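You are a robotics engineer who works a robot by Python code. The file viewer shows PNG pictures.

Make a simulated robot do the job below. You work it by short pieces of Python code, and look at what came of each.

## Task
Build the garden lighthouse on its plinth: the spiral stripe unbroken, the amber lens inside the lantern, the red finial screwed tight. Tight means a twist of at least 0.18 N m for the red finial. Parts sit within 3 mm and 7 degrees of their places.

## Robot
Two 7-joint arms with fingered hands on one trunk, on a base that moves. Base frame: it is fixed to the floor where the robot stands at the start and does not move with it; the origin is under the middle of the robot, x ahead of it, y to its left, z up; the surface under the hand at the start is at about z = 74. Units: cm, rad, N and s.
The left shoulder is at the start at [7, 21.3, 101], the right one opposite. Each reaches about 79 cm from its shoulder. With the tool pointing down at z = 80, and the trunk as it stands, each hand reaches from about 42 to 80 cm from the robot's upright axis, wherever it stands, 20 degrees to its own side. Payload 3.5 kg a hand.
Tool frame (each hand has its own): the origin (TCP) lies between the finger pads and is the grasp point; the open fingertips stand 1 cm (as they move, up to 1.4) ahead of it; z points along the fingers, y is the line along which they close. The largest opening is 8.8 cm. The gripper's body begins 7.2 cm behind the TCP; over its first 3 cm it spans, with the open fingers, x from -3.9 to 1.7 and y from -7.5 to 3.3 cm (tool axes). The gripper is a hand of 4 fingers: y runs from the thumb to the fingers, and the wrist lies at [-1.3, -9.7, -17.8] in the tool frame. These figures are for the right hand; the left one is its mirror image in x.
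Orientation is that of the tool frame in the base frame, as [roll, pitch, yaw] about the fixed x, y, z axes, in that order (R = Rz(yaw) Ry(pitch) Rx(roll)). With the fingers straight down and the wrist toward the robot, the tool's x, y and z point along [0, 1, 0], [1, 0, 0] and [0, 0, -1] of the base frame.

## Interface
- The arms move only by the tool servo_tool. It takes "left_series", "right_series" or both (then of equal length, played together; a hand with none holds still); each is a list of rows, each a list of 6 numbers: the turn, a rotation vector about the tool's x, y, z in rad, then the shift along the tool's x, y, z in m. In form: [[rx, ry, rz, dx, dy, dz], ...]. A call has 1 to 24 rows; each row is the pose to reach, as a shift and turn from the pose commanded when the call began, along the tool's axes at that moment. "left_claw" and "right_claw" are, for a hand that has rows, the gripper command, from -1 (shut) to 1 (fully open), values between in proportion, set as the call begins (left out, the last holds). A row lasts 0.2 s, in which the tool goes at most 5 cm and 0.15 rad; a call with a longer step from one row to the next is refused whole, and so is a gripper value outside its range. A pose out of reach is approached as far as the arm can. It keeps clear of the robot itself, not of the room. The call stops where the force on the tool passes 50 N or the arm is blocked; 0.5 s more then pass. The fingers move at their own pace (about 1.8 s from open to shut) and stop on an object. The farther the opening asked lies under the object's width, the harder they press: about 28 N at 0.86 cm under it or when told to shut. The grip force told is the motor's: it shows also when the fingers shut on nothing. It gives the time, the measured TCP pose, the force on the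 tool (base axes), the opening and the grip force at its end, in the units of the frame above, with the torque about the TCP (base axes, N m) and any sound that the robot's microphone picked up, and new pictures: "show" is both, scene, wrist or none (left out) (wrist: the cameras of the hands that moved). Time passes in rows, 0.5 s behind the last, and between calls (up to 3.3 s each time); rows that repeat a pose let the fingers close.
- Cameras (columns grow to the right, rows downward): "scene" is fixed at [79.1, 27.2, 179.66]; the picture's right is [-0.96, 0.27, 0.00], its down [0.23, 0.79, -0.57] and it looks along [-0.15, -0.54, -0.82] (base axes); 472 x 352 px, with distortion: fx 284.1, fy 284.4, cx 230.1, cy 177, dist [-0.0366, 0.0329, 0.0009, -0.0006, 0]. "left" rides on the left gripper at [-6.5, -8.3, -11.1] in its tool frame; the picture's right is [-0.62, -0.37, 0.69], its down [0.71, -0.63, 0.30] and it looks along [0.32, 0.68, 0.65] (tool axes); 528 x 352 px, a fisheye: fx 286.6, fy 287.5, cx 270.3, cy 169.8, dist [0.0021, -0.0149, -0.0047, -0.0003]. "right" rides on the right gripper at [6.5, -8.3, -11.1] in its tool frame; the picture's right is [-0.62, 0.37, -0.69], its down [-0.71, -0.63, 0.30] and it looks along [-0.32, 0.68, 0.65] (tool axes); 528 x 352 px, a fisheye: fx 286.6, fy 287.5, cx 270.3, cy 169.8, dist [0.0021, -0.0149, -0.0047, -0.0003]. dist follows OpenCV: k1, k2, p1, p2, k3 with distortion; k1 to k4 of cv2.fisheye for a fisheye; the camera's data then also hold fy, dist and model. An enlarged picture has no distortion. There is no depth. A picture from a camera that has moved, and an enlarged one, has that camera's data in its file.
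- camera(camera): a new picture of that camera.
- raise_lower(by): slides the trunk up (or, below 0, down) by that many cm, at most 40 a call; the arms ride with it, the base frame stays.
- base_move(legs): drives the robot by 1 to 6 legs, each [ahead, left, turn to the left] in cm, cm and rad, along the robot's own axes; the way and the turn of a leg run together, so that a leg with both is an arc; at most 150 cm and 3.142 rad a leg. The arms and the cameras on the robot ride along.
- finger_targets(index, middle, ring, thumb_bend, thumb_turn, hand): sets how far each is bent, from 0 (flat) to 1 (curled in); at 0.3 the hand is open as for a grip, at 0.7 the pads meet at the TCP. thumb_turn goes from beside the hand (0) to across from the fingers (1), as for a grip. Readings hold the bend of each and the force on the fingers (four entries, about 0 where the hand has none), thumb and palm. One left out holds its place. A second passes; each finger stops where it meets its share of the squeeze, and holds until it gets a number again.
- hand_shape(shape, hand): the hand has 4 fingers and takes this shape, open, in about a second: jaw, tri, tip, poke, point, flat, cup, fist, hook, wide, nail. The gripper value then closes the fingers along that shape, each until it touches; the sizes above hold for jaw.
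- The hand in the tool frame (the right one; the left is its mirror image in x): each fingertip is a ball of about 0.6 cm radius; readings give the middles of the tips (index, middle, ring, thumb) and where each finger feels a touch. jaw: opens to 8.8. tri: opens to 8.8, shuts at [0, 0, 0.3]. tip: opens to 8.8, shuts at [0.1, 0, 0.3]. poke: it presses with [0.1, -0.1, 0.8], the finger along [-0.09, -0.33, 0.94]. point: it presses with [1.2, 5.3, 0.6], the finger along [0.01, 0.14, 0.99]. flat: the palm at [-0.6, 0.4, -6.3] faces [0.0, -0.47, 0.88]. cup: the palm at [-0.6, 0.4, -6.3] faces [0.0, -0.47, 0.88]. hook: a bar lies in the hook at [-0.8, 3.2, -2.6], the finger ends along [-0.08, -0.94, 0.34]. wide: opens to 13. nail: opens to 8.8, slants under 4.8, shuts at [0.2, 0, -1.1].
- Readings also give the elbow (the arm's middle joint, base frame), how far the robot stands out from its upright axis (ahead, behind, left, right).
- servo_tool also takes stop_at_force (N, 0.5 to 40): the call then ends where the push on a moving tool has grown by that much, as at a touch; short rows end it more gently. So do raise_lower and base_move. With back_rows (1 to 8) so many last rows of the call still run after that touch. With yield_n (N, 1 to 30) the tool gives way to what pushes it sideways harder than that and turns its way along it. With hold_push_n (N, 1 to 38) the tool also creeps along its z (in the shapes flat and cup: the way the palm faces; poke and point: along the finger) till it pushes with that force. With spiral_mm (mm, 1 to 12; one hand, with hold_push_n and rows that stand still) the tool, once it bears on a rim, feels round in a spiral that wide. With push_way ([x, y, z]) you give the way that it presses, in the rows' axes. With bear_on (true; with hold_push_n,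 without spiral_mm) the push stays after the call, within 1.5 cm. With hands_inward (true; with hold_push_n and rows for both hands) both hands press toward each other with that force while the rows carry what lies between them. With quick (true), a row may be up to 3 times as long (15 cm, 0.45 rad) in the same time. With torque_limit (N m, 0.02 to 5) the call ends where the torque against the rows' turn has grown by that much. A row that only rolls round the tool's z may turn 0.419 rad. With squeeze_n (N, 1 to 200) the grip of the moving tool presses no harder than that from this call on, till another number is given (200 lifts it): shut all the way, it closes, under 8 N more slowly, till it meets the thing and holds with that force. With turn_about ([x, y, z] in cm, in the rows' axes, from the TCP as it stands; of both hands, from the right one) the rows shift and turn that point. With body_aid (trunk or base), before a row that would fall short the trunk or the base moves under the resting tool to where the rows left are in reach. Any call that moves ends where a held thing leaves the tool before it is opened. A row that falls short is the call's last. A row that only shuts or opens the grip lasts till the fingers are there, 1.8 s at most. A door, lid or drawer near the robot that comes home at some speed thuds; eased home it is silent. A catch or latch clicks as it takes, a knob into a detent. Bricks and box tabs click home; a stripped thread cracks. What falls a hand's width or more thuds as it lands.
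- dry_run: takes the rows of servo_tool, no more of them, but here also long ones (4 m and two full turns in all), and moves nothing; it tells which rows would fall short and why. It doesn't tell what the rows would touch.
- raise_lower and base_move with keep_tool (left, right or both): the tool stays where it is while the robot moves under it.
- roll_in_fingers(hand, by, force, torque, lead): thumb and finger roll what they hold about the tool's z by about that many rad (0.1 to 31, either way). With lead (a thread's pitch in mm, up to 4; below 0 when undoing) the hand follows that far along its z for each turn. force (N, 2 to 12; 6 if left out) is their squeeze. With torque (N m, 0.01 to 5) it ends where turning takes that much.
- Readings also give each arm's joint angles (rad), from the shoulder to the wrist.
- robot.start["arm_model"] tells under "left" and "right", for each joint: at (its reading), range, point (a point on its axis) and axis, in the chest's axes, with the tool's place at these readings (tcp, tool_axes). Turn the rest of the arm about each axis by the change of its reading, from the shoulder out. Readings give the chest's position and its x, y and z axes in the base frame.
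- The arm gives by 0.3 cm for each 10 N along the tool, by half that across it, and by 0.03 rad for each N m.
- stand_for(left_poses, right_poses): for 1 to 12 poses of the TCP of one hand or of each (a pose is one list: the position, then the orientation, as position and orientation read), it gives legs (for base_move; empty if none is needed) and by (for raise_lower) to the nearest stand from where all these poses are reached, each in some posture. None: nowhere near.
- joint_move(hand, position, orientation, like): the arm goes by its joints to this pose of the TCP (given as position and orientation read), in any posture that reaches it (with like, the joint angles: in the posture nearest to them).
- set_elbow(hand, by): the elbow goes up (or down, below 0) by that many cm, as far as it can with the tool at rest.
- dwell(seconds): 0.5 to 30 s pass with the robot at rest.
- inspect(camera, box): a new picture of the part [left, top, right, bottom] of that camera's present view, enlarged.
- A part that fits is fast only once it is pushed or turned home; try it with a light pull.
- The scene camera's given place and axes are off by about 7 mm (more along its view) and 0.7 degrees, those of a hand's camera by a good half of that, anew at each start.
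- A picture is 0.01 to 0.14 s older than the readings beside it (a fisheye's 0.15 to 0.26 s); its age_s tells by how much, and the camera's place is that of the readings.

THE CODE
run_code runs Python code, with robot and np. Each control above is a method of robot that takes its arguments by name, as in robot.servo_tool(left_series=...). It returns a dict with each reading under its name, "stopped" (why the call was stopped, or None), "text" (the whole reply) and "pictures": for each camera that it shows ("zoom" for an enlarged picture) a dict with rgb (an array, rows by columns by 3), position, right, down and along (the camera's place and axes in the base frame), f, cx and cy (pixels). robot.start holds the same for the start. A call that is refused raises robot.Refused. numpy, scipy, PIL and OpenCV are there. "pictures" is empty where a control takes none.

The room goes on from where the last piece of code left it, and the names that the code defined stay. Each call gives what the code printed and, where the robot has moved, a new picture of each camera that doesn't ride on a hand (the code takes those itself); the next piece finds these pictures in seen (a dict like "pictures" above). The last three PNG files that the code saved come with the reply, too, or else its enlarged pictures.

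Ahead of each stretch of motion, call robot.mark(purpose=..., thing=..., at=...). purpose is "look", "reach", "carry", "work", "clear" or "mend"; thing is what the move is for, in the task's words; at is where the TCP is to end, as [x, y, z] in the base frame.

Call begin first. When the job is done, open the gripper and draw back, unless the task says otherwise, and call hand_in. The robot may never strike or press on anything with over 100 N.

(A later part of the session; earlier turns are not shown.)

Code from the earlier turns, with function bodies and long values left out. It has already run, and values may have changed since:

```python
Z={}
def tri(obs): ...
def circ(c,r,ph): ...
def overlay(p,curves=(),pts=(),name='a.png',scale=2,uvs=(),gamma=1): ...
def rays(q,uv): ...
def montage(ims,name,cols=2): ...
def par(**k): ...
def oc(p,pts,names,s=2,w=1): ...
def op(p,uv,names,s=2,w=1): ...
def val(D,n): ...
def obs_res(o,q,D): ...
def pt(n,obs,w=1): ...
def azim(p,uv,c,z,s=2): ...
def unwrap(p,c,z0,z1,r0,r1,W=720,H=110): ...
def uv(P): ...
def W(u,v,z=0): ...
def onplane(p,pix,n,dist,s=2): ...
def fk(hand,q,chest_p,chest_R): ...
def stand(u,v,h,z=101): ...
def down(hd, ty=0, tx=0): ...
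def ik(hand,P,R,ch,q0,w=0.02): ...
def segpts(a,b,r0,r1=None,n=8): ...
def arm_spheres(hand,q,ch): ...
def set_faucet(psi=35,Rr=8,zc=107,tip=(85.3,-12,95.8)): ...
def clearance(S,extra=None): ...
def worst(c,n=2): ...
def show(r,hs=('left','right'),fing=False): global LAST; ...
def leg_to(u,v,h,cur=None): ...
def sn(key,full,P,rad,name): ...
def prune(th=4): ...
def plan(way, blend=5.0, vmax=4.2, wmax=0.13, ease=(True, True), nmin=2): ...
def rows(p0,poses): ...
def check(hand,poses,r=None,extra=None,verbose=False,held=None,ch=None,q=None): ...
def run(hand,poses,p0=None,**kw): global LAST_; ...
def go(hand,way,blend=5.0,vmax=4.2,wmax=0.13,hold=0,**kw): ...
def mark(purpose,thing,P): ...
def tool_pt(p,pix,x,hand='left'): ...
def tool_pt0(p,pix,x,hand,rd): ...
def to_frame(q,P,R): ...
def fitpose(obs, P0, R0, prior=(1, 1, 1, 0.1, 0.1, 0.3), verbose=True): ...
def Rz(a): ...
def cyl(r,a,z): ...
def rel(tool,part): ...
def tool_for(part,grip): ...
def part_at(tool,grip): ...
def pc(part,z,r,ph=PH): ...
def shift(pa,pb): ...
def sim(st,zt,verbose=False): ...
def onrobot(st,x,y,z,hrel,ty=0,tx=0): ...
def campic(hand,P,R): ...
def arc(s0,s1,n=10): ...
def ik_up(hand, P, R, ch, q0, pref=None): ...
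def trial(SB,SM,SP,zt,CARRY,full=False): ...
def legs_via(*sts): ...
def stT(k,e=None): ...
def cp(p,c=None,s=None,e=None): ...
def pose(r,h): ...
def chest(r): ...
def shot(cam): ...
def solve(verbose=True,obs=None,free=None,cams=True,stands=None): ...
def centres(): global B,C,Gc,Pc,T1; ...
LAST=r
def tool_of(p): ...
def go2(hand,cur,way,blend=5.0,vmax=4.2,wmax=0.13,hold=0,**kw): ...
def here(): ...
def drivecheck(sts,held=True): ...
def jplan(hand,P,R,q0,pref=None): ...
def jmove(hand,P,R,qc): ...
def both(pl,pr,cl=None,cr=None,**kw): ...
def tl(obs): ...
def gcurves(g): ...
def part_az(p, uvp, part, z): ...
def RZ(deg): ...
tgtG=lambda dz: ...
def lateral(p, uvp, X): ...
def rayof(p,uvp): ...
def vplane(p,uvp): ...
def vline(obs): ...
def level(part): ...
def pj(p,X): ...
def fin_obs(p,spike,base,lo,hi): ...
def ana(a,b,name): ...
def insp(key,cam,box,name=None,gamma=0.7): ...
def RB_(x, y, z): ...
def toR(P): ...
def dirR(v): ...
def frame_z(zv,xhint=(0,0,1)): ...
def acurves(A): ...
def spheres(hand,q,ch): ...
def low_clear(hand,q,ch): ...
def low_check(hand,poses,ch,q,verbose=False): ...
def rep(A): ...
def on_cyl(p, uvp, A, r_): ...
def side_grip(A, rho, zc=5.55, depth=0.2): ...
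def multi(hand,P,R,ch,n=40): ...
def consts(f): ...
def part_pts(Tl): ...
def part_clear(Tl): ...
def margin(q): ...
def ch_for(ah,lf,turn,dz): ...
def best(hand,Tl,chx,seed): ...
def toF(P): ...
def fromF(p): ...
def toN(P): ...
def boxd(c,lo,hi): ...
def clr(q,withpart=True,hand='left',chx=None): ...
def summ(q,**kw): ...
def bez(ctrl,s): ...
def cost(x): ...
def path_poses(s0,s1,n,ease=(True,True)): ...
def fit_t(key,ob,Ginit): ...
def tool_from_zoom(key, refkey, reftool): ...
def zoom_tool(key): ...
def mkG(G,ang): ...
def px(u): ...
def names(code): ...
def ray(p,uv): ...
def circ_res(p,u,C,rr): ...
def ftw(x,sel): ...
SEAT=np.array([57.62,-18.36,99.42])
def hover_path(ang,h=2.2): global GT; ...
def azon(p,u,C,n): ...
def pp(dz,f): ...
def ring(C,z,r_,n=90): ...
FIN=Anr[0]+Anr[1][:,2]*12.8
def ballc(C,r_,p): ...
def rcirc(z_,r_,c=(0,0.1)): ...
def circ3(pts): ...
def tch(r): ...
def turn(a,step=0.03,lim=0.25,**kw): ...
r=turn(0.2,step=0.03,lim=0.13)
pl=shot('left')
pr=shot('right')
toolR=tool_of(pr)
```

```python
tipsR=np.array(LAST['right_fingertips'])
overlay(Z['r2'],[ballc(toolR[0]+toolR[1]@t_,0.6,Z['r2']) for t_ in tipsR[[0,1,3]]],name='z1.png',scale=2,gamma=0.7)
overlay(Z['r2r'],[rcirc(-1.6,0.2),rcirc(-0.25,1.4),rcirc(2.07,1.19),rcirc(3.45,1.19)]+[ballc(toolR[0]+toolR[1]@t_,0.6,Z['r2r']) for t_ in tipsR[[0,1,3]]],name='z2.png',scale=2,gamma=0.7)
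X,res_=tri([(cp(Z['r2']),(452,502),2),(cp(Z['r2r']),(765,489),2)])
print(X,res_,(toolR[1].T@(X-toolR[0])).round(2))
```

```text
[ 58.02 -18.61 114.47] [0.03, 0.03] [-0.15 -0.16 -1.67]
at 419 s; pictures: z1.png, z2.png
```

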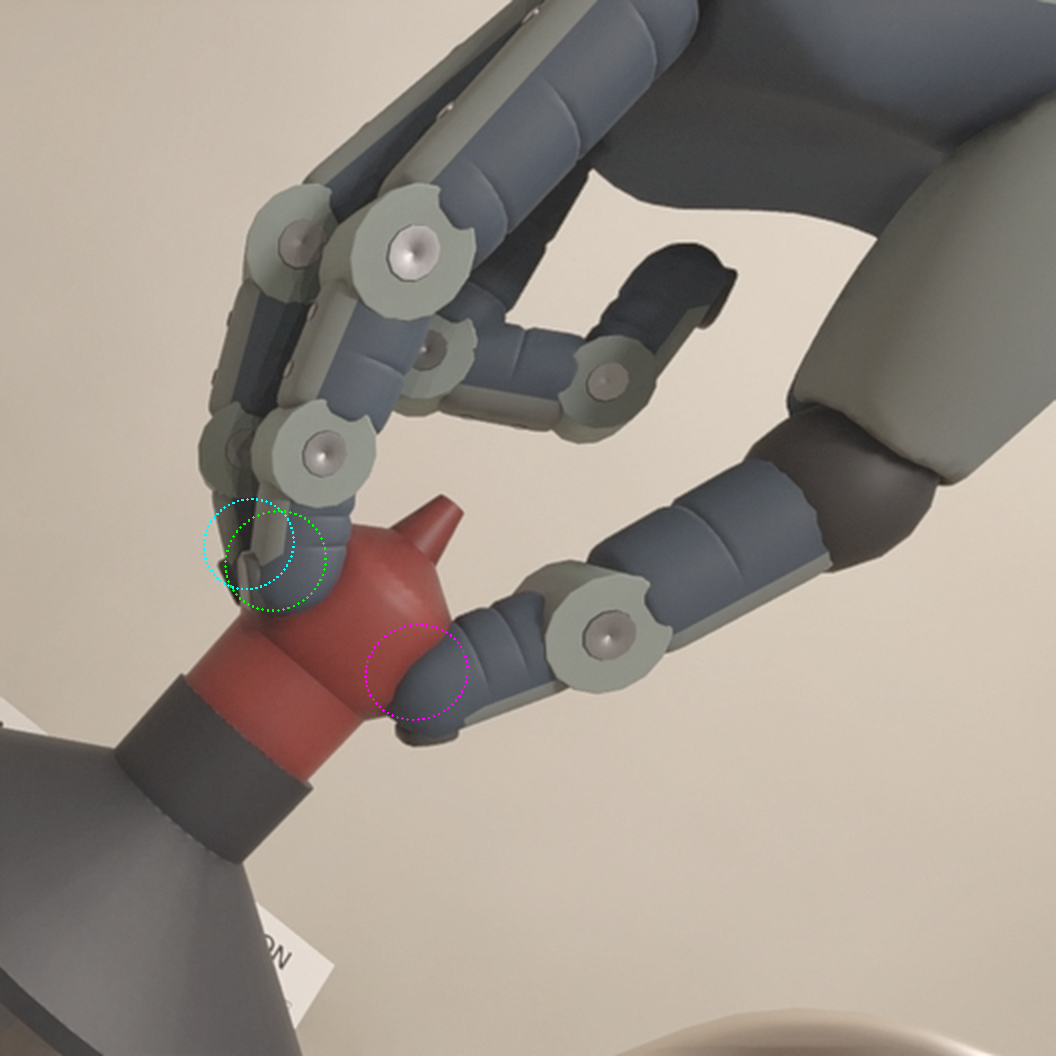

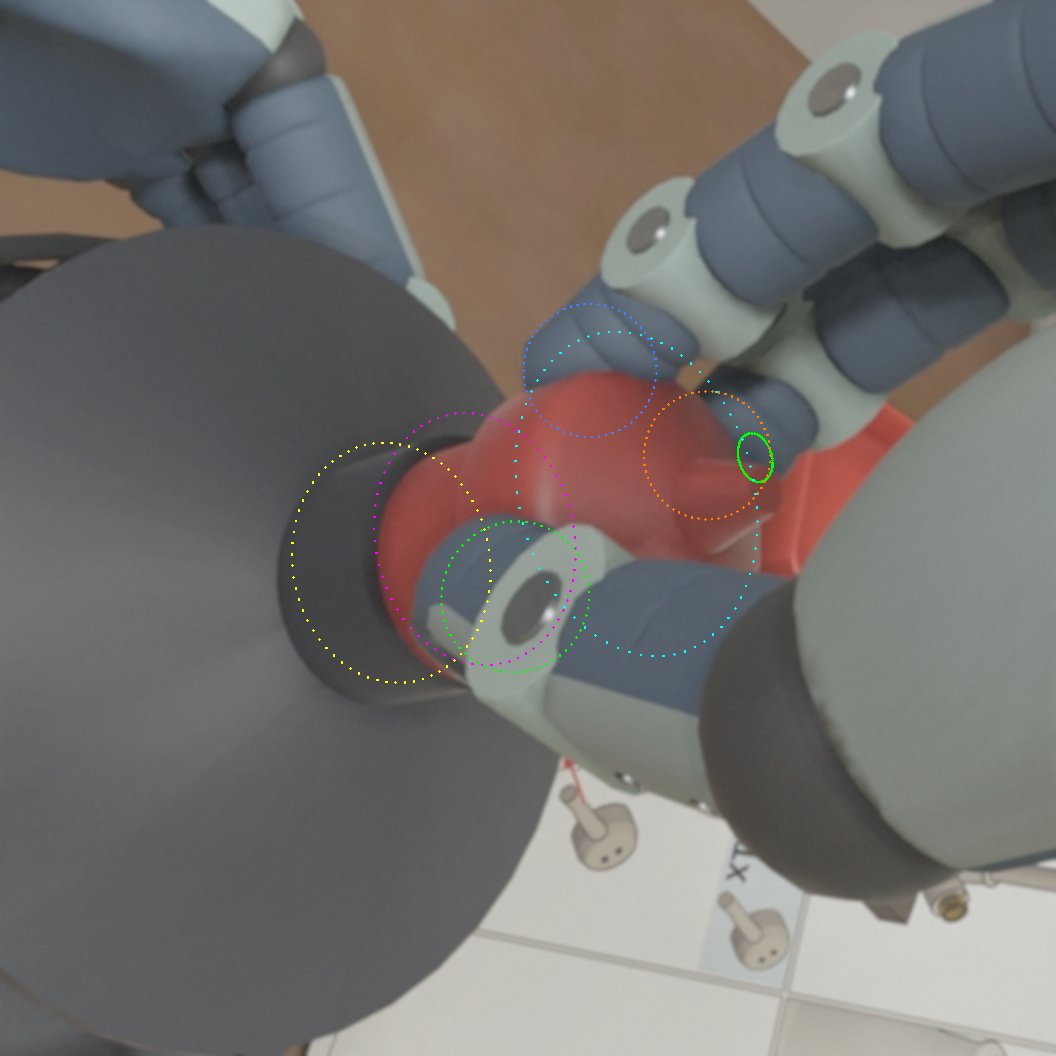

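```python
mark('mend','red finial (grip anew, centred and firmer, after the fingers slipped)',pose(LAST,'right')[0])
rws=[[0]*6,[0]*6]+[[0,0,0,-0.0025*f_,-0.0008*f_,0.0008*f_] for f_ in (0.5,1,1)]
r=robot.servo_tool(right_series=rws,right_claw=-0.15)
show(r,('right',),True)
r=robot.servo_tool(right_series=[[0]*6]*6,right_claw=-1,squeeze_n=22)
show(r,('left','right'),True); print(tch(r),r.get('right_mean force'),r.get('left_mean force'))
```

```text
t 421.7 stopped: None base [ 9.39 15.9 ] 14.6 chest z 119.39 {}
  right uv [ 59.09  15.55 112.57] hd 80.0 z [ 0.  0. -1.] F [-0.2, -0.1, -0.3] M [0.02, 0.0, 0.02] w 3.76 grip 0.1 q [2.697, -0.096, -0.323, 1.817, -1.011, -0.469, -0.688] elb [ 35.65   2.64 144.82]
   tips [[0.84, 2.46, 0.24], [-0.68, 2.48, 0.39], [-2.12, -0.57, -4.73], [0.22, -2.61, 0.21]] bend [0.53, 0.53, 0.95, 0.51, 1.0] ff [0.1, 0.0, 0.1, 0.0, 0.0, 0.0] {}
t 424.1 stopped: None base [ 9.39 15.9 ] 14.6 chest z 119.39 {}
  left uv [ 57.66  15.32 105.17] hd 33.1 z [ 0.55 -0.84  0.  ] F [-1.4, 0.1, 0.2] M [-0.01, 0.0, 0.03] w 4.22 grip 11.8 q [0.653, 0.307, 1.756, 2.039, -0.735, 0.682, -1.241] elb [26.81 48.84 96.62]
   tips [[-0.69, 3.8, 0.4], [0.98, 3.8, 0.34], [2.7, 8.25, -1.98], [-0.08, -1.86, 0.3]] bend [0.4, 0.41, 0.0, 0.6, 1.0] ff [5.1, 6.1, 0.0, 0.0, 12.4, 0.1] {'left_touch': [[-0.72, 3.81, 0.22], [0.96, 3.83, 0.32], None, [-0.14, -1.88, 0.24]]}
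  right uv [ 59.1   15.55 112.57] hd 80.0 z [ 0.  0. -1.] F [0.9, 0.1, -0.7] M [-0.01, 0.03, -0.02] w 1.71 grip 22.5 q [2.698, -0.098, -0.323, 1.817, -1.011, -0.469, -0.688] elb [ 35.65   2.64 144.82]
   tips [[0.82, 1.45, 0.27], [-0.76, 1.27, 0.17], [-2.08, -0.46, -5.42], [-0.04, -1.67, 0.15]] bend [0.61, 0.64, 1.0, 0.6, 1.0] ff [10.4, 9.0, 0.0, 0.0, 20.0, 0.0] {'right_touch': [[0.7, 1.29, 0.34], [-0.57, 1.08, 0.4], None, [0.14, -1.32, 0.22]]}
(array([0.26, 0.02]), 1.34, array([ 71., 128., -95.])) [0.17, -0.12, -0.03] [-1.05, 0.32, 0.1]
at 424 s; pictures: scene
```

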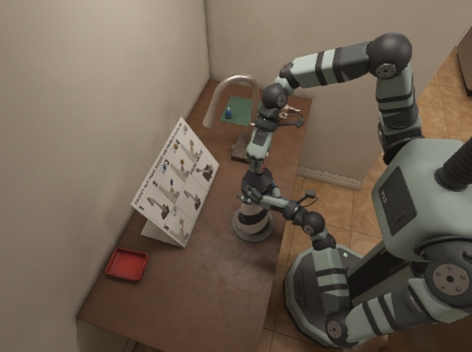

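```python
mark('work','red finial (screw tight)',pose(LAST,'right')[0])
r=turn(0.22,step=0.022,lim=0.22)
print([l for l in r['text'].splitlines() if not l.startswith(('left_','right_','chest','robot','trunk','stands'))])
```

```text
t 426.6 stopped: None base [ 9.39 15.9 ] 14.6 chest z 119.4 {}
  left uv [ 57.64  15.3  105.27] hd 33.1 z [ 0.55 -0.84  0.  ] F [-2.5, 2.5, 0.9] M [-0.02, -0.11, 0.02] w 4.22 grip 12.4 q [0.653, 0.311, 1.756, 2.04, -0.735, 0.682, -1.241] elb [26.7  48.69 96.85]
   tips [[-0.69, 3.8, 0.4], [0.82, 3.86, 0.36], [2.7, 8.25, -1.98], [-0.08, -1.88, 0.26]] bend [0.4, 0.41, 0.0, 0.6, 1.0] ff [4.6, 6.1, 0.0, 0.1, 12.8, 0.0] {'left_touch': [[-0.64, 3.81, 0.18], [1.02, 3.77, 0.26], None, [-0.07, -1.77, 0.23]]}
  right uv [ 59.    15.58 112.69] hd 67.3 z [ 0.  0. -1.] F [1.4, -1.9, 0.8] M [-0.01, -0.03, -0.01] w 1.24 grip 22.3 q [2.768, -0.161, -0.321, 1.92, -0.913, -0.354, -0.552] elb [ 33.74   4.05 145.79]
   tips [[0.9, 1.43, 0.26], [-0.75, 0.83, 0.23], [-2.09, -0.28, -5.6], [-0.11, -1.14, 0.13]] bend [0.62, 0.68, 1.0, 0.64, 1.0] ff [9.9, 8.4, 0.1, 0.0, 12.8, 0.1] {'right_touch': [[0.78, 1.44, 0.35], [-0.37, 0.62, 0.79], None, [-0.14, -1.16, 0.15]]}
(array([ 1.01, -0.11]), 1.56, array([  99.,  152., -138.])) None None
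['clock: 426.6', "right joints allow a turn about the tool's z of: [0.349, -1.222]"]
at 427 s; pictures: scene
```

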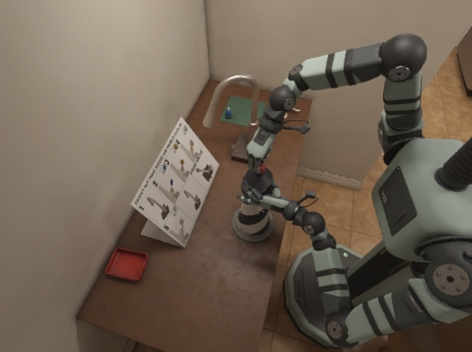

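```python
pl=shot('left'); pr=shot('right'); tool=tool_of(pl); toolR=tool_of(pr)
tipsR=np.array(LAST['right_fingertips'])
sn('s2',pl,FIN+[0,0,0.5],5.0,'z1.png')
sn('s2r',pr,FIN+[0,0,0.5],4.0,'z2.png')
overlay(Z['s2r'],[rcirc(-1.6,0.2),rcirc(-0.25,1.4),rcirc(2.07,1.19),rcirc(3.45,1.19)]+[ballc(toolR[0]+toolR[1]@t_,0.6,Z['s2r']) for t_ in tipsR[[0,1,3]]],name='z2.png',scale=2,gamma=0.7)
sn('s1',pl,SEAT+[0,0,2],14,'z3.png')
```

```text
at 427 s; pictures: z1.png, z2.png, z3.png
```

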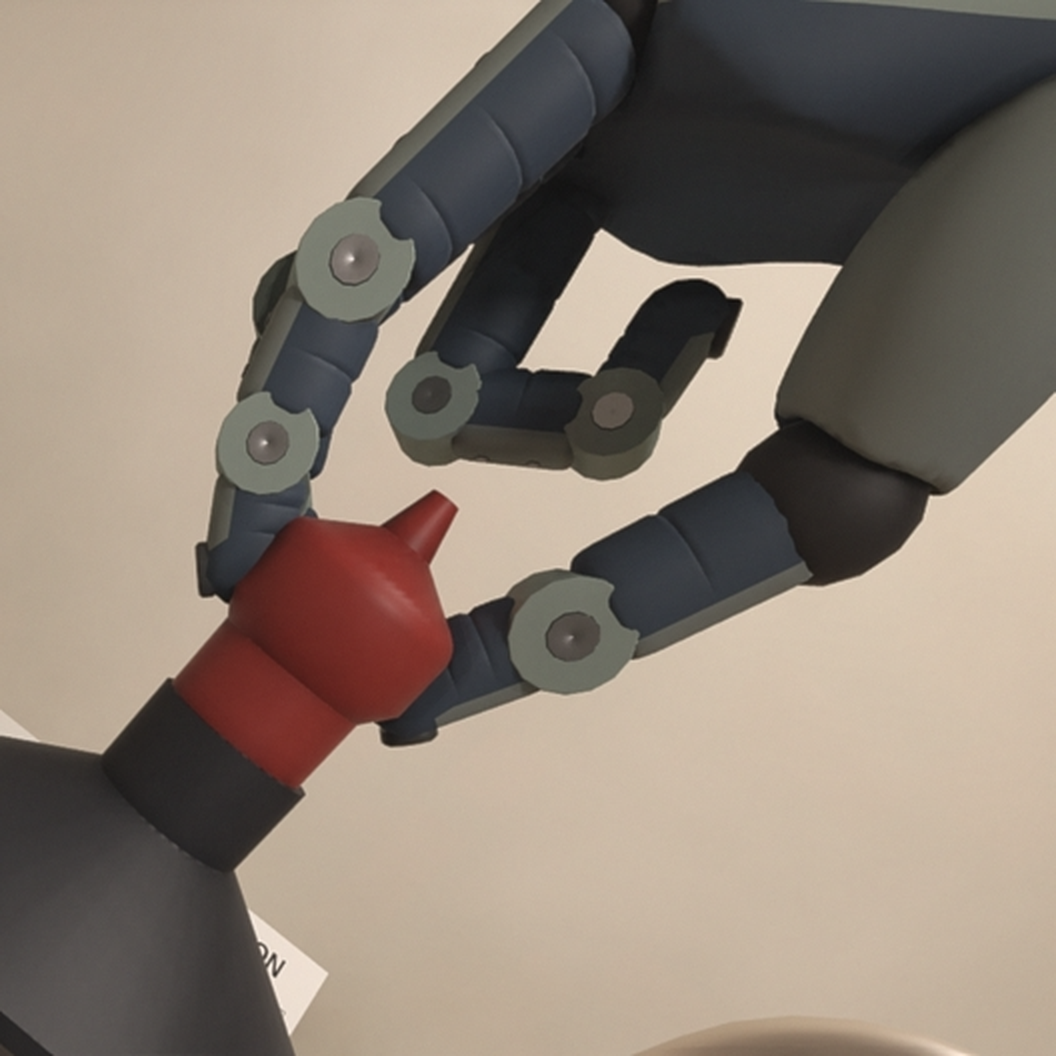

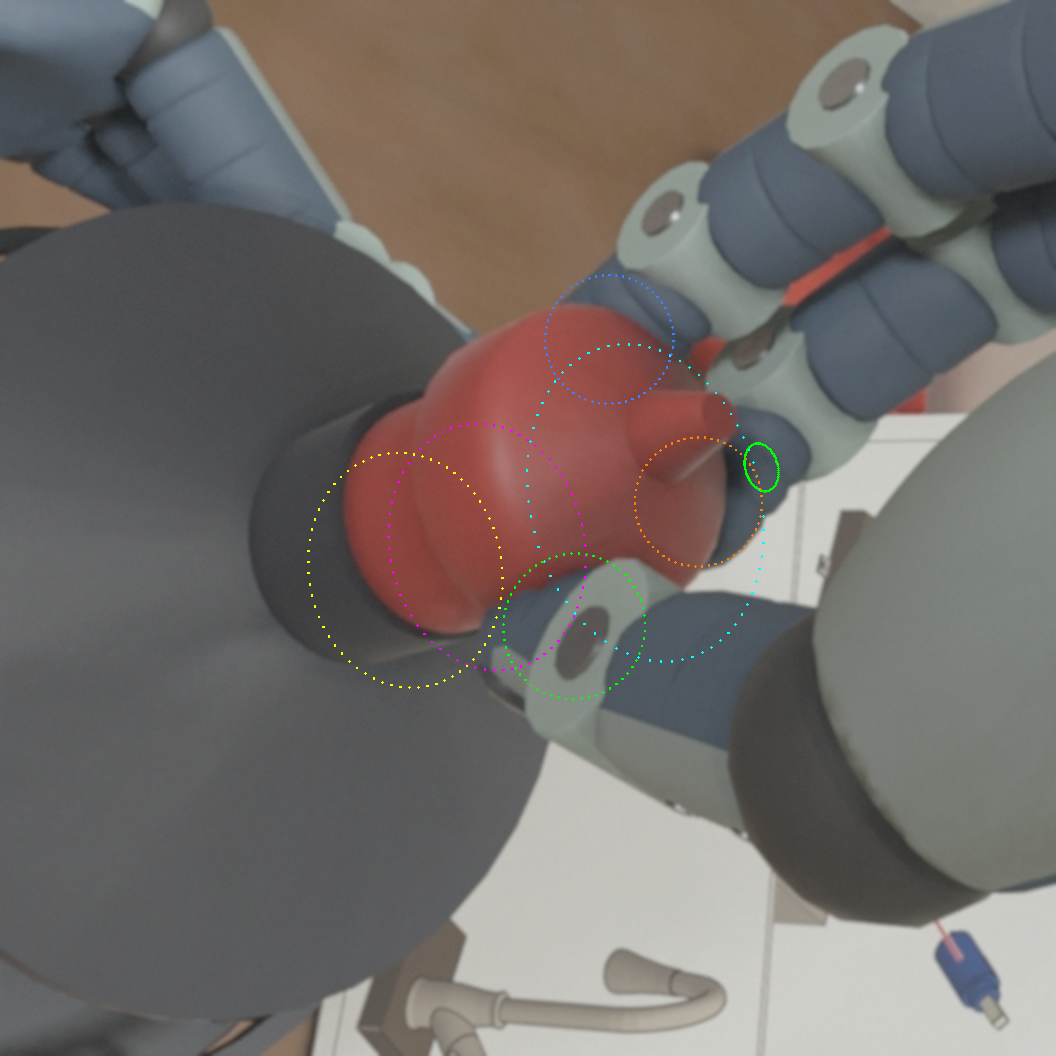

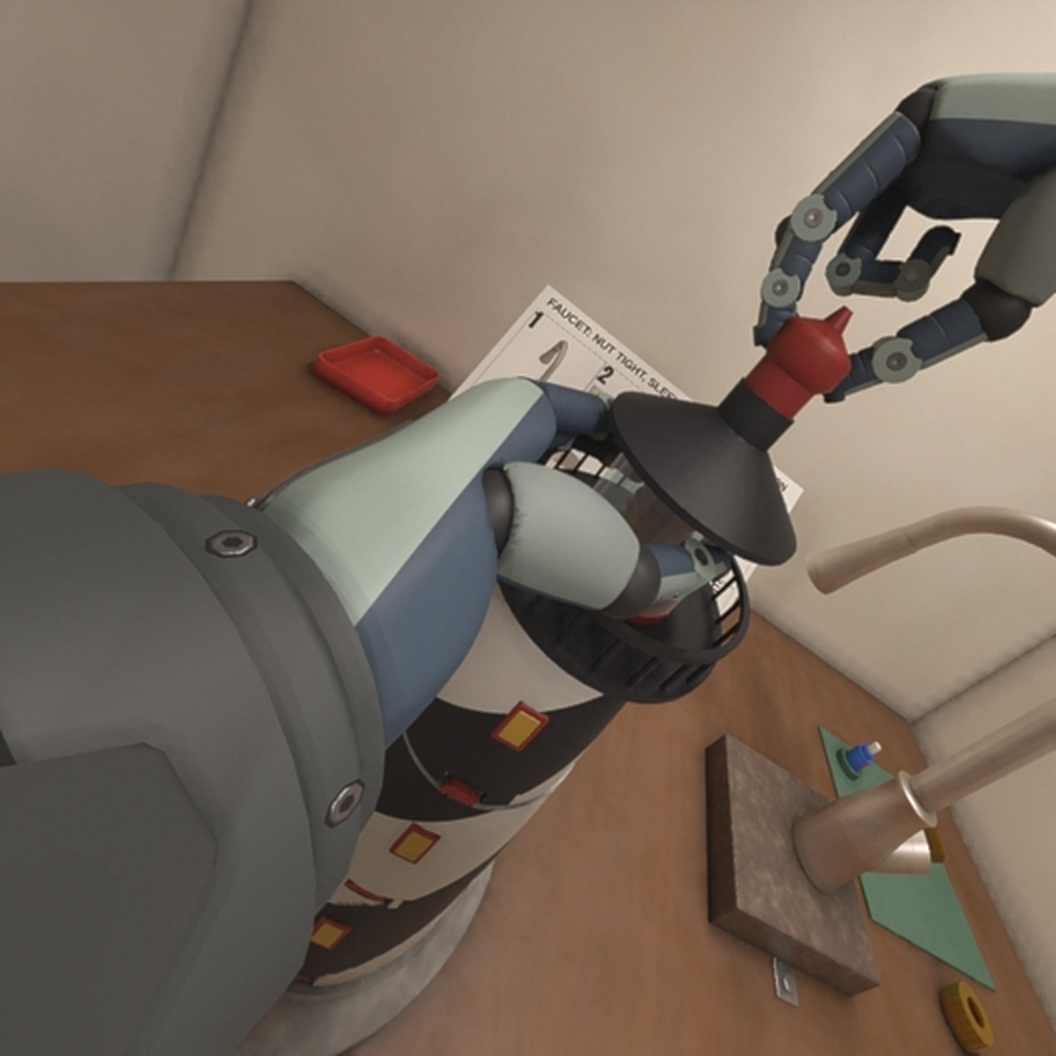

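```python
mark('mend','red finial (let go and turn the wrist back for a new, centred grip)',pose(LAST,'right')[0])
rws=[[0]*6,[0]*6,[0]*6]+[[0,0,-0.57*f_,0.003*f_,0,0] for f_ in (0.08,0.25,0.5,0.75,0.92,1,1,1)]
r=robot.servo_tool(right_series=rws,right_claw=0.0)
show(r,('left','right'),True); print(r.get('right_mean force'),r.get('left_mean force'))
```

```text
t 429.9 stopped: None base [ 9.39 15.9 ] 14.6 chest z 119.39 {}
  left uv [ 57.71  15.2  105.29] hd 33.1 z [ 0.55 -0.84  0.  ] F [-0.8, 0.2, -0.3] M [-0.01, -0.03, -0.02] w 4.22 grip 12.0 q [0.653, 0.309, 1.756, 2.039, -0.733, 0.682, -1.241] elb [27.22 48.69 96.92]
   tips [[-0.69, 3.8, 0.4], [0.98, 3.79, 0.32], [2.7, 8.25, -1.98], [-0.08, -1.88, 0.26]] bend [0.4, 0.41, 0.0, 0.6, 1.0] ff [5.6, 6.3, 0.1, 0.0, 12.3, 0.0] {'left_touch': [[-0.73, 3.79, 0.26], [1.0, 3.76, 0.36], None, [-0.1, -1.83, 0.36]]}
  right uv [ 59.02  15.74 112.53] hd 100.1 z [ 0.  0. -1.] F [0.0, -0.5, 0.7] M [0.02, 0.0, -0.02] w 4.38 grip 0.1 q [2.585, -0.009, -0.272, 1.625, -1.148, -0.681, -0.833] elb [ 39.5    0.76 142.98]
   tips [[0.73, 2.83, 0.38], [-0.71, 2.79, 0.4], [-2.05, -0.6, -4.7], [0.06, -2.93, 0.3]] bend [0.5, 0.5, 0.95, 0.51, 1.0] ff [0.0, 0.0, 0.1, 0.1, 0.0, 0.1] {}
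[0.76, -0.13, -0.15] [-0.71, 0.44, -0.07]
at 430 s; pictures: scene
```

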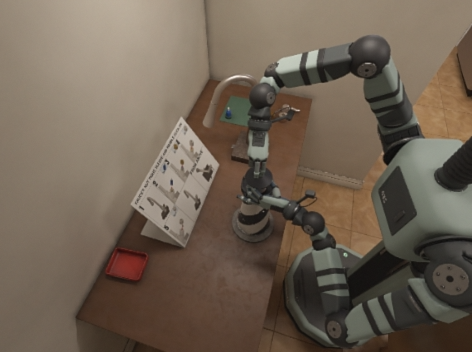

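```python
pl=shot('left'); pr=shot('right'); tool=tool_of(pl); toolR=tool_of(pr)
tipsR=np.array(LAST['right_fingertips'])
sn('u2',pl,FIN+[0,0,0.5],5.0,'z1.png')
overlay(Z['u2'],[ballc(toolR[0]+toolR[1]@t_,0.6,Z['u2']) for t_ in tipsR[[0,1,3]]],name='z1.png',scale=2,gamma=0.7)
sn('u2r',pr,FIN+[0,0,0.5],4.0,'z2.png')
overlay(Z['u2r'],[rcirc(-1.6,0.2),rcirc(-0.25,1.4),rcirc(2.07,1.19),rcirc(3.45,1.19)],name='z2.png',scale=2,gamma=0.7)
sn('u1',pl,SEAT+[0,0,2],14,'z3.png')
```

```text
at 430 s; pictures: z1.png, z2.png, z3.png
```

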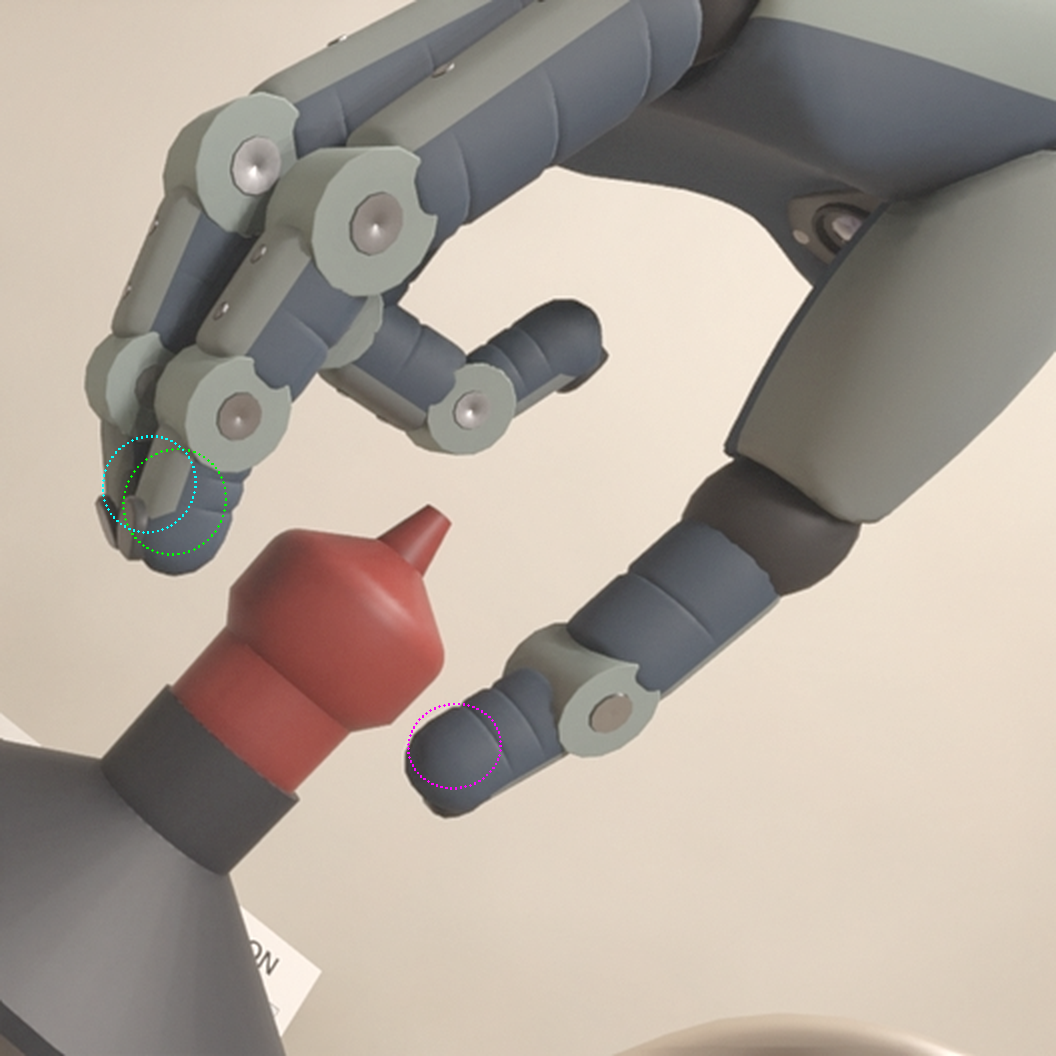

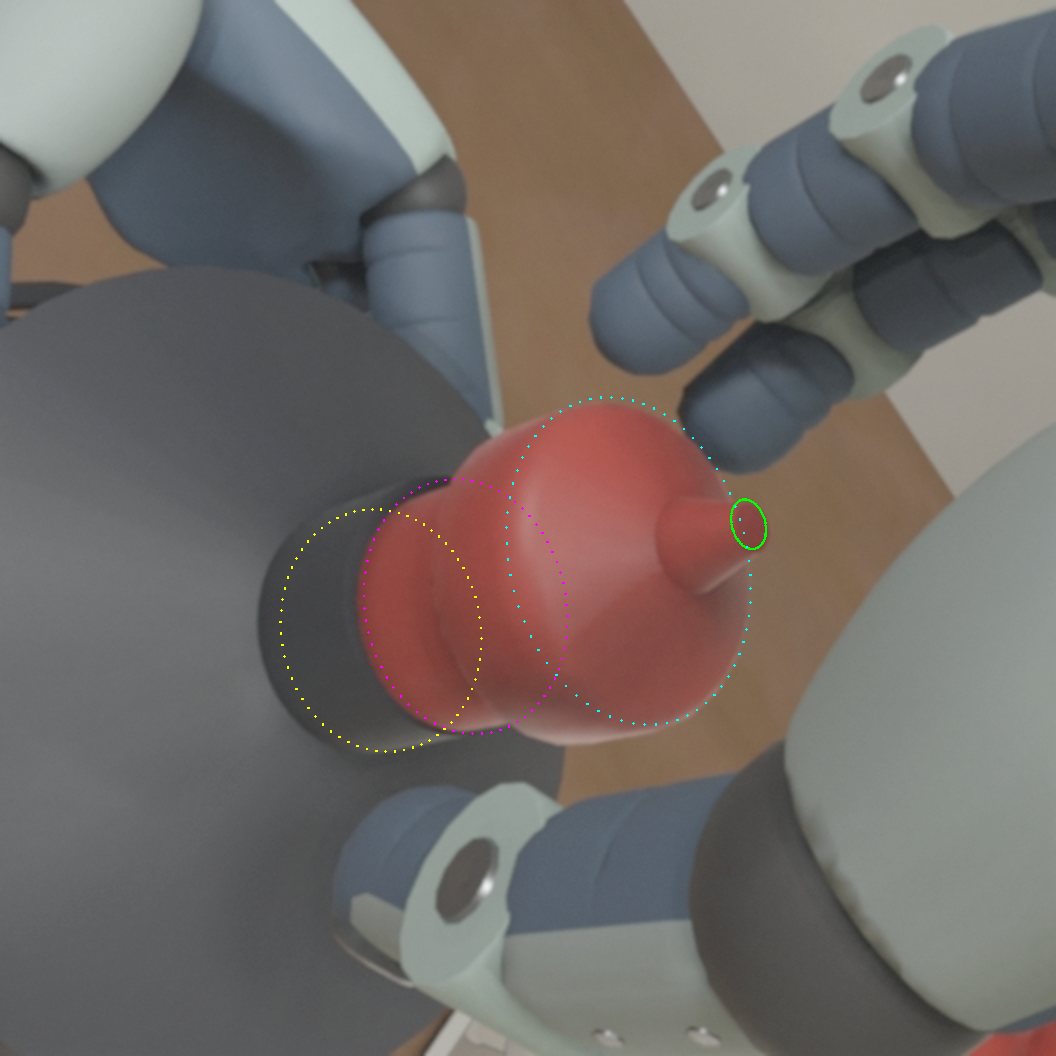

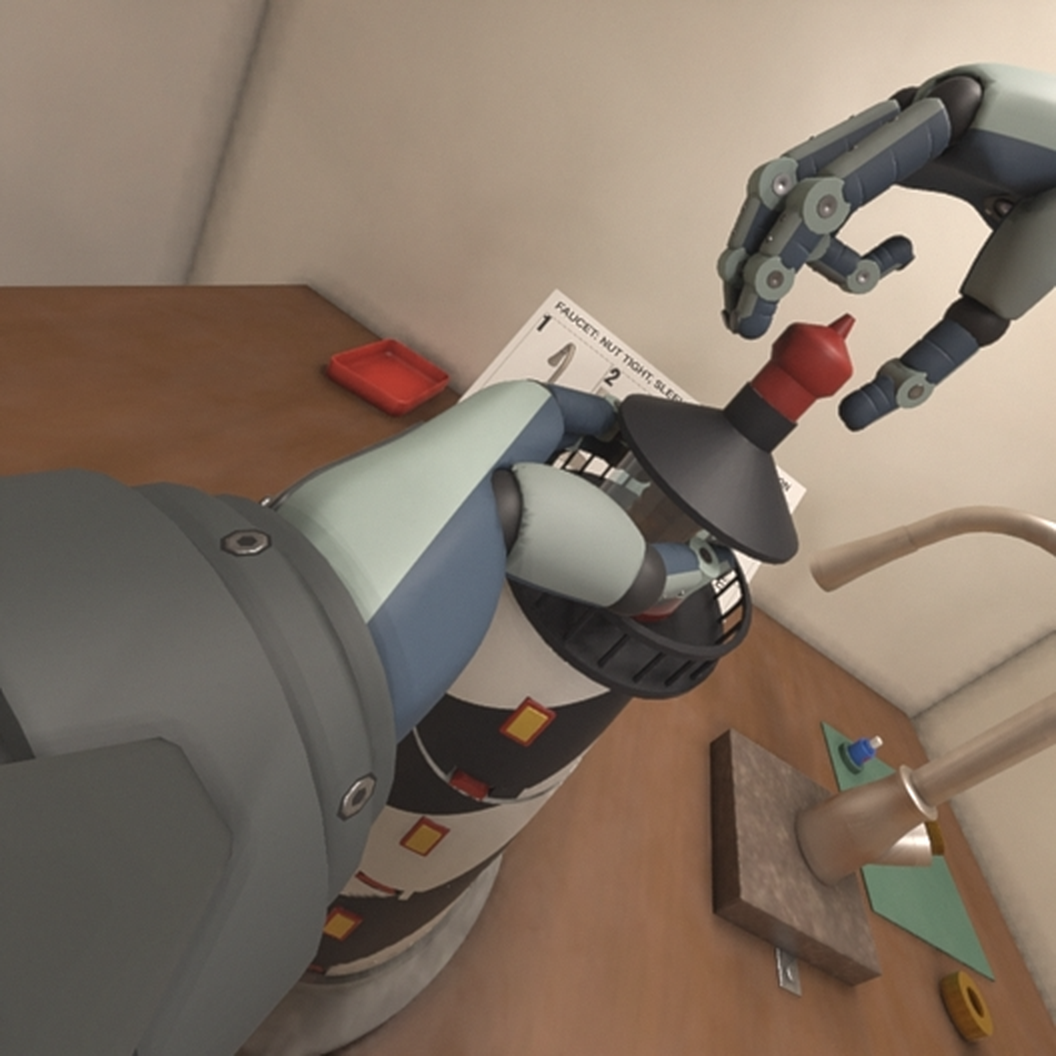

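```python
mark('reach','red finial',pose(LAST,'right')[0])
r=robot.servo_tool(right_series=[[0]*6]*8,right_claw=-0.70,squeeze_n=30)
show(r,('left','right'),True); print(tch(r),r.get('right_mean force'),r.get('left_mean force'))
def reads(n=3):
    RS=[robot.dwell(seconds=0.5) for i in range(n)]
    print('MzR',[x['right_moment'][2] for x in RS],'MzL',[x['left_moment'][2] for x in RS],'ff',RS[-1]['right_finger forces'],'w',RS[-1]['right_gripper_width'])
    try:
        t_=np.mean([[y for y in x['right_touch'] if y is not None] for x in RS],axis=0); print(t_.round(2).tolist(),circ3(t_))
    except Exception as e: print(RS[-1].get('right_touch'))
    global LAST; LAST=RS[-1]
    return RS
RS0=reads(2)
```

```text
t 432.4 stopped: None base [ 9.39 15.9 ] 14.6 chest z 119.39 {}
  left uv [ 57.7   15.21 105.28] hd 33.1 z [ 0.55 -0.84  0.  ] F [-1.7, 0.3, -0.1] M [0.04, -0.02, 0.03] w 4.22 grip 12.3 q [0.653, 0.307, 1.756, 2.039, -0.735, 0.684, -1.243] elb [26.83 48.71 96.69]
   tips [[-0.69, 3.8, 0.4], [0.98, 3.79, 0.32], [2.7, 8.25, -1.98], [-0.08, -1.88, 0.26]] bend [0.4, 0.41, 0.0, 0.6, 1.0] ff [5.2, 6.1, 0.1, 0.1, 12.4, 0.0] {'left_touch': [[-0.64, 3.81, 0.2], [0.98, 3.8, 0.22], None, [-0.05, -1.78, 0.22]]}
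  right uv [ 59.02  15.74 112.52] hd 99.9 z [-0.  0. -1.] F [0.2, -0.2, 0.7] M [0.02, -0.01, -0.06] w 1.78 grip 14.4 q [2.585, -0.009, -0.272, 1.625, -1.147, -0.679, -0.831] elb [ 39.5    0.76 142.98]
   tips [[0.85, 1.49, 0.44], [-0.77, 1.38, 0.35], [-2.15, -0.39, -5.53], [0.04, -1.75, 0.21]] bend [0.61, 0.63, 1.0, 0.6, 1.0] ff [8.1, 6.2, 0.0, 0.0, 13.8, 0.0] {'right_touch': [[0.68, 1.22, 0.4], [-0.5, 1.05, 0.32], None, [0.02, -1.35, 0.3]]}
(array([ 0.26, -0.04]), 1.33, array([  72.,  125., -100.])) [-0.06, -0.29, 0.13] [-0.69, 0.41, 0.18]
MzR [0.03, -0.01] MzL [0.05, 0.01] ff [4.9, 2.9, 0.0, 0.1, 9.1, 0.0] w 1.48
[[0.8, 1.27, 0.32], [-0.52, 0.98, 0.75], [0.05, -1.32, 0.2]] (array([ 0.39, -0.02]), 1.35, array([  72.,  133., -105.]))
at 433 s; pictures: scene
```

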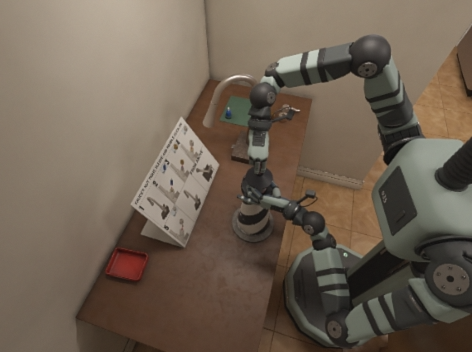

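```python
pl=shot('left'); pr=shot('right'); tool=tool_of(pl); toolR=tool_of(pr)
print(RS0[0]['right_fingertips'],RS0[0]['right_finger forces'],RS0[0]['right_touch'],RS0[0]['right_finger_force'])
print(RS0[1]['right_fingertips'],RS0[1]['right_finger forces'],RS0[1]['right_touch'],RS0[1]['right_finger_force'])
tipsR=np.array(LAST['right_fingertips'])
sn('v2',pl,FIN+[0,0,0.5],3.5,'z1.png')
sn('v2r',pr,FIN+[0,0,0.5],3.2,'z2.png')
tc=[toolR[0]+toolR[1]@np.array(t_) for t_ in LAST['right_touch'] if t_ is not None]
overlay(Z['v2r'],[rcirc(-1.6,0.2),rcirc(-0.25,1.4)]+[ballc(t_,0.08,Z['v2r']) for t_ in tc],name='z2.png',scale=2,gamma=0.6)
overlay(Z['v2'],[ballc(t_,0.08,Z['v2']) for t_ in tc],name='z1.png',scale=2,gamma=0.6)
ps=shot('scene'); sn('v2s',ps,FIN+[0,0,0.5],7,'z3.png')
```

```text
[[0.82, 1.29, 0.33], [-0.63, 1.23, 0.3], [-2.15, -0.39, -5.53], [-0.01, -1.29, 0.21]] [6.7, 5.0, 0.0, 0.0, 12.3, 0.1] [[0.81, 1.28, 0.28], [-0.54, 1.01, 0.7], None, [0.05, -1.25, 0.2]] 12.2
[[0.82, 1.29, 0.33], [-0.77, 1.12, 0.3], [-2.15, -0.39, -5.53], [0.03, -1.44, 0.23]] [4.9, 2.9, 0.0, 0.1, 9.1, 0.0] [[0.78, 1.26, 0.35], [-0.51, 0.94, 0.8], None, [0.05, -1.39, 0.2]] 6.4
at 433 s; pictures: z2.png, z1.png, z3.png
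```

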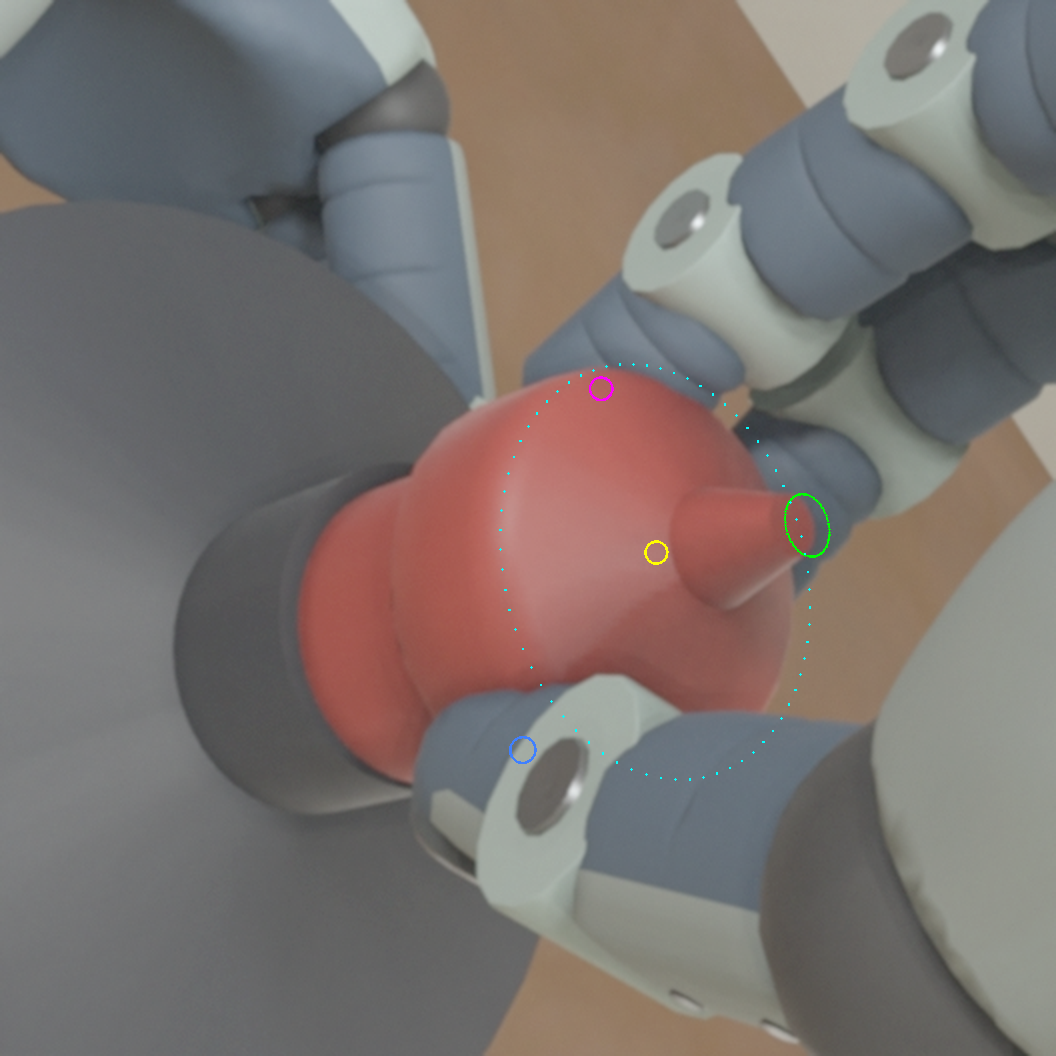

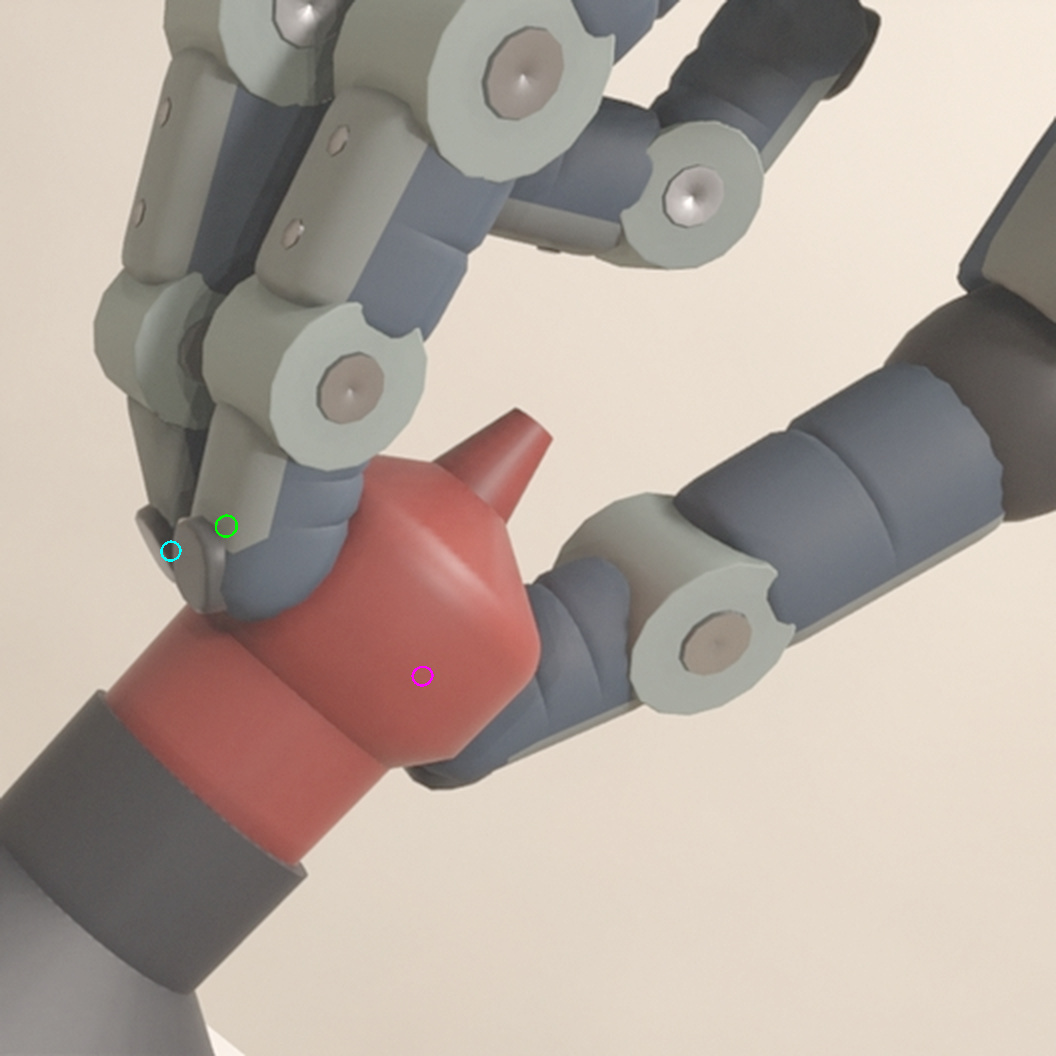

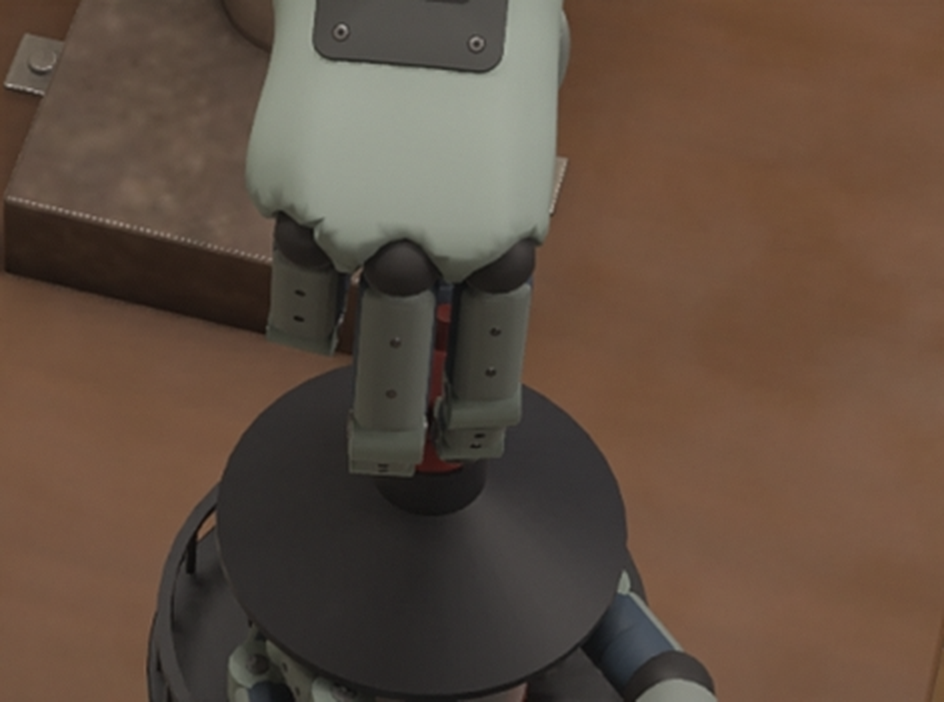

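```python
mark('mend','red finial (grip anew, lower, with a moderate squeeze)',pose(LAST,'right')[0])
rws=[[0]*6,[0]*6]+[[0,0,0,0.0012*f_,0,0.002*f_] for f_ in (0.5,1,1)]
r=robot.servo_tool(right_series=rws,right_claw=-0.2)
r=robot.servo_tool(right_series=[[0]*6]*8,right_claw=-1,squeeze_n=14)
show(r,('right',),True); print(tch(r),r.get('right_mean force'),r.get('left_mean force'))
RS0=reads(2)
```

```text
t 438.3 stopped: None base [ 9.39 15.9 ] 14.6 chest z 119.4 {}
  right uv [ 58.78  15.67 112.3 ] hd 99.9 z [ 0.  0. -1.] F [-0.7, -0.4, 2.6] M [0.01, -0.01, -0.02] w 1.66 grip 13.6 q [2.585, -0.012, -0.276, 1.635, -1.147, -0.674, -0.84] elb [ 39.17   0.87 143.13]
   tips [[0.78, 1.15, 0.3], [-0.71, 1.09, 0.18], [-2.09, -0.51, -5.37], [-0.01, -1.43, 0.2]] bend [0.64, 0.67, 1.0, 0.6, 1.0] ff [7.2, 5.6, 0.1, 0.0, 12.2, 0.0] {'right_touch': [[0.82, 1.19, 0.32], [-0.6, 1.07, 0.46], None, [-0.01, -1.44, 0.23]]}
(array([ 0.21, -0.06]), 1.39, array([ 64., 126., -99.])) [0.18, -0.07, 1.09] [-0.57, 0.39, 1.06]
MzR [-0.01, 0.02] MzL [0.02, 0.01] ff [7.6, 5.5, 0.0, 0.0, 12.4, 0.1] w 1.66
[[0.79, 1.17, 0.3], [-0.56, 1.0, 0.38], [0.01, -1.4, 0.21]] (array([ 0.26, -0.07]), 1.35, array([  67.,  128., -101.]))
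at 439 s; pictures: scene
```

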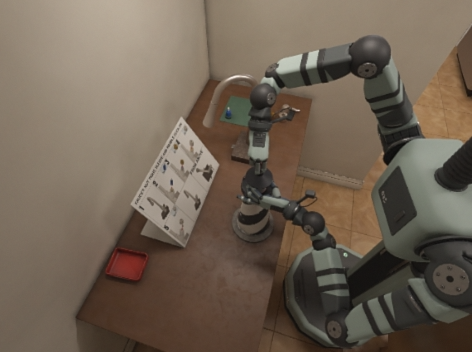

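```python
pl=shot('left'); pr=shot('right'); tool=tool_of(pl); toolR=tool_of(pr)
tipsR=np.array(LAST['right_fingertips'])
sn('w2',pl,FIN+[0,0,0.5],3.5,'z1.png')
sn('w2r',pr,FIN+[0,0,0.5],3.2,'z2.png')
overlay(Z['w2r'],[rcirc(-1.8,0.2),rcirc(-0.45,1.4)]+[ballc(toolR[0]+toolR[1]@t_,0.6,Z['w2r']) for t_ in tipsR[[0,1,3]]],name='z2.png',scale=2,gamma=0.6)
overlay(Z['w2'],[rcirc(-1.8,0.2),rcirc(-0.45,1.4)]+[ballc(toolR[0]+toolR[1]@t_,0.6,Z['w2']) for t_ in tipsR[[0,1,3]]],name='z1.png',scale=2,gamma=0.6)
```

```text
at 439 s; pictures: z2.png, z1.png
```

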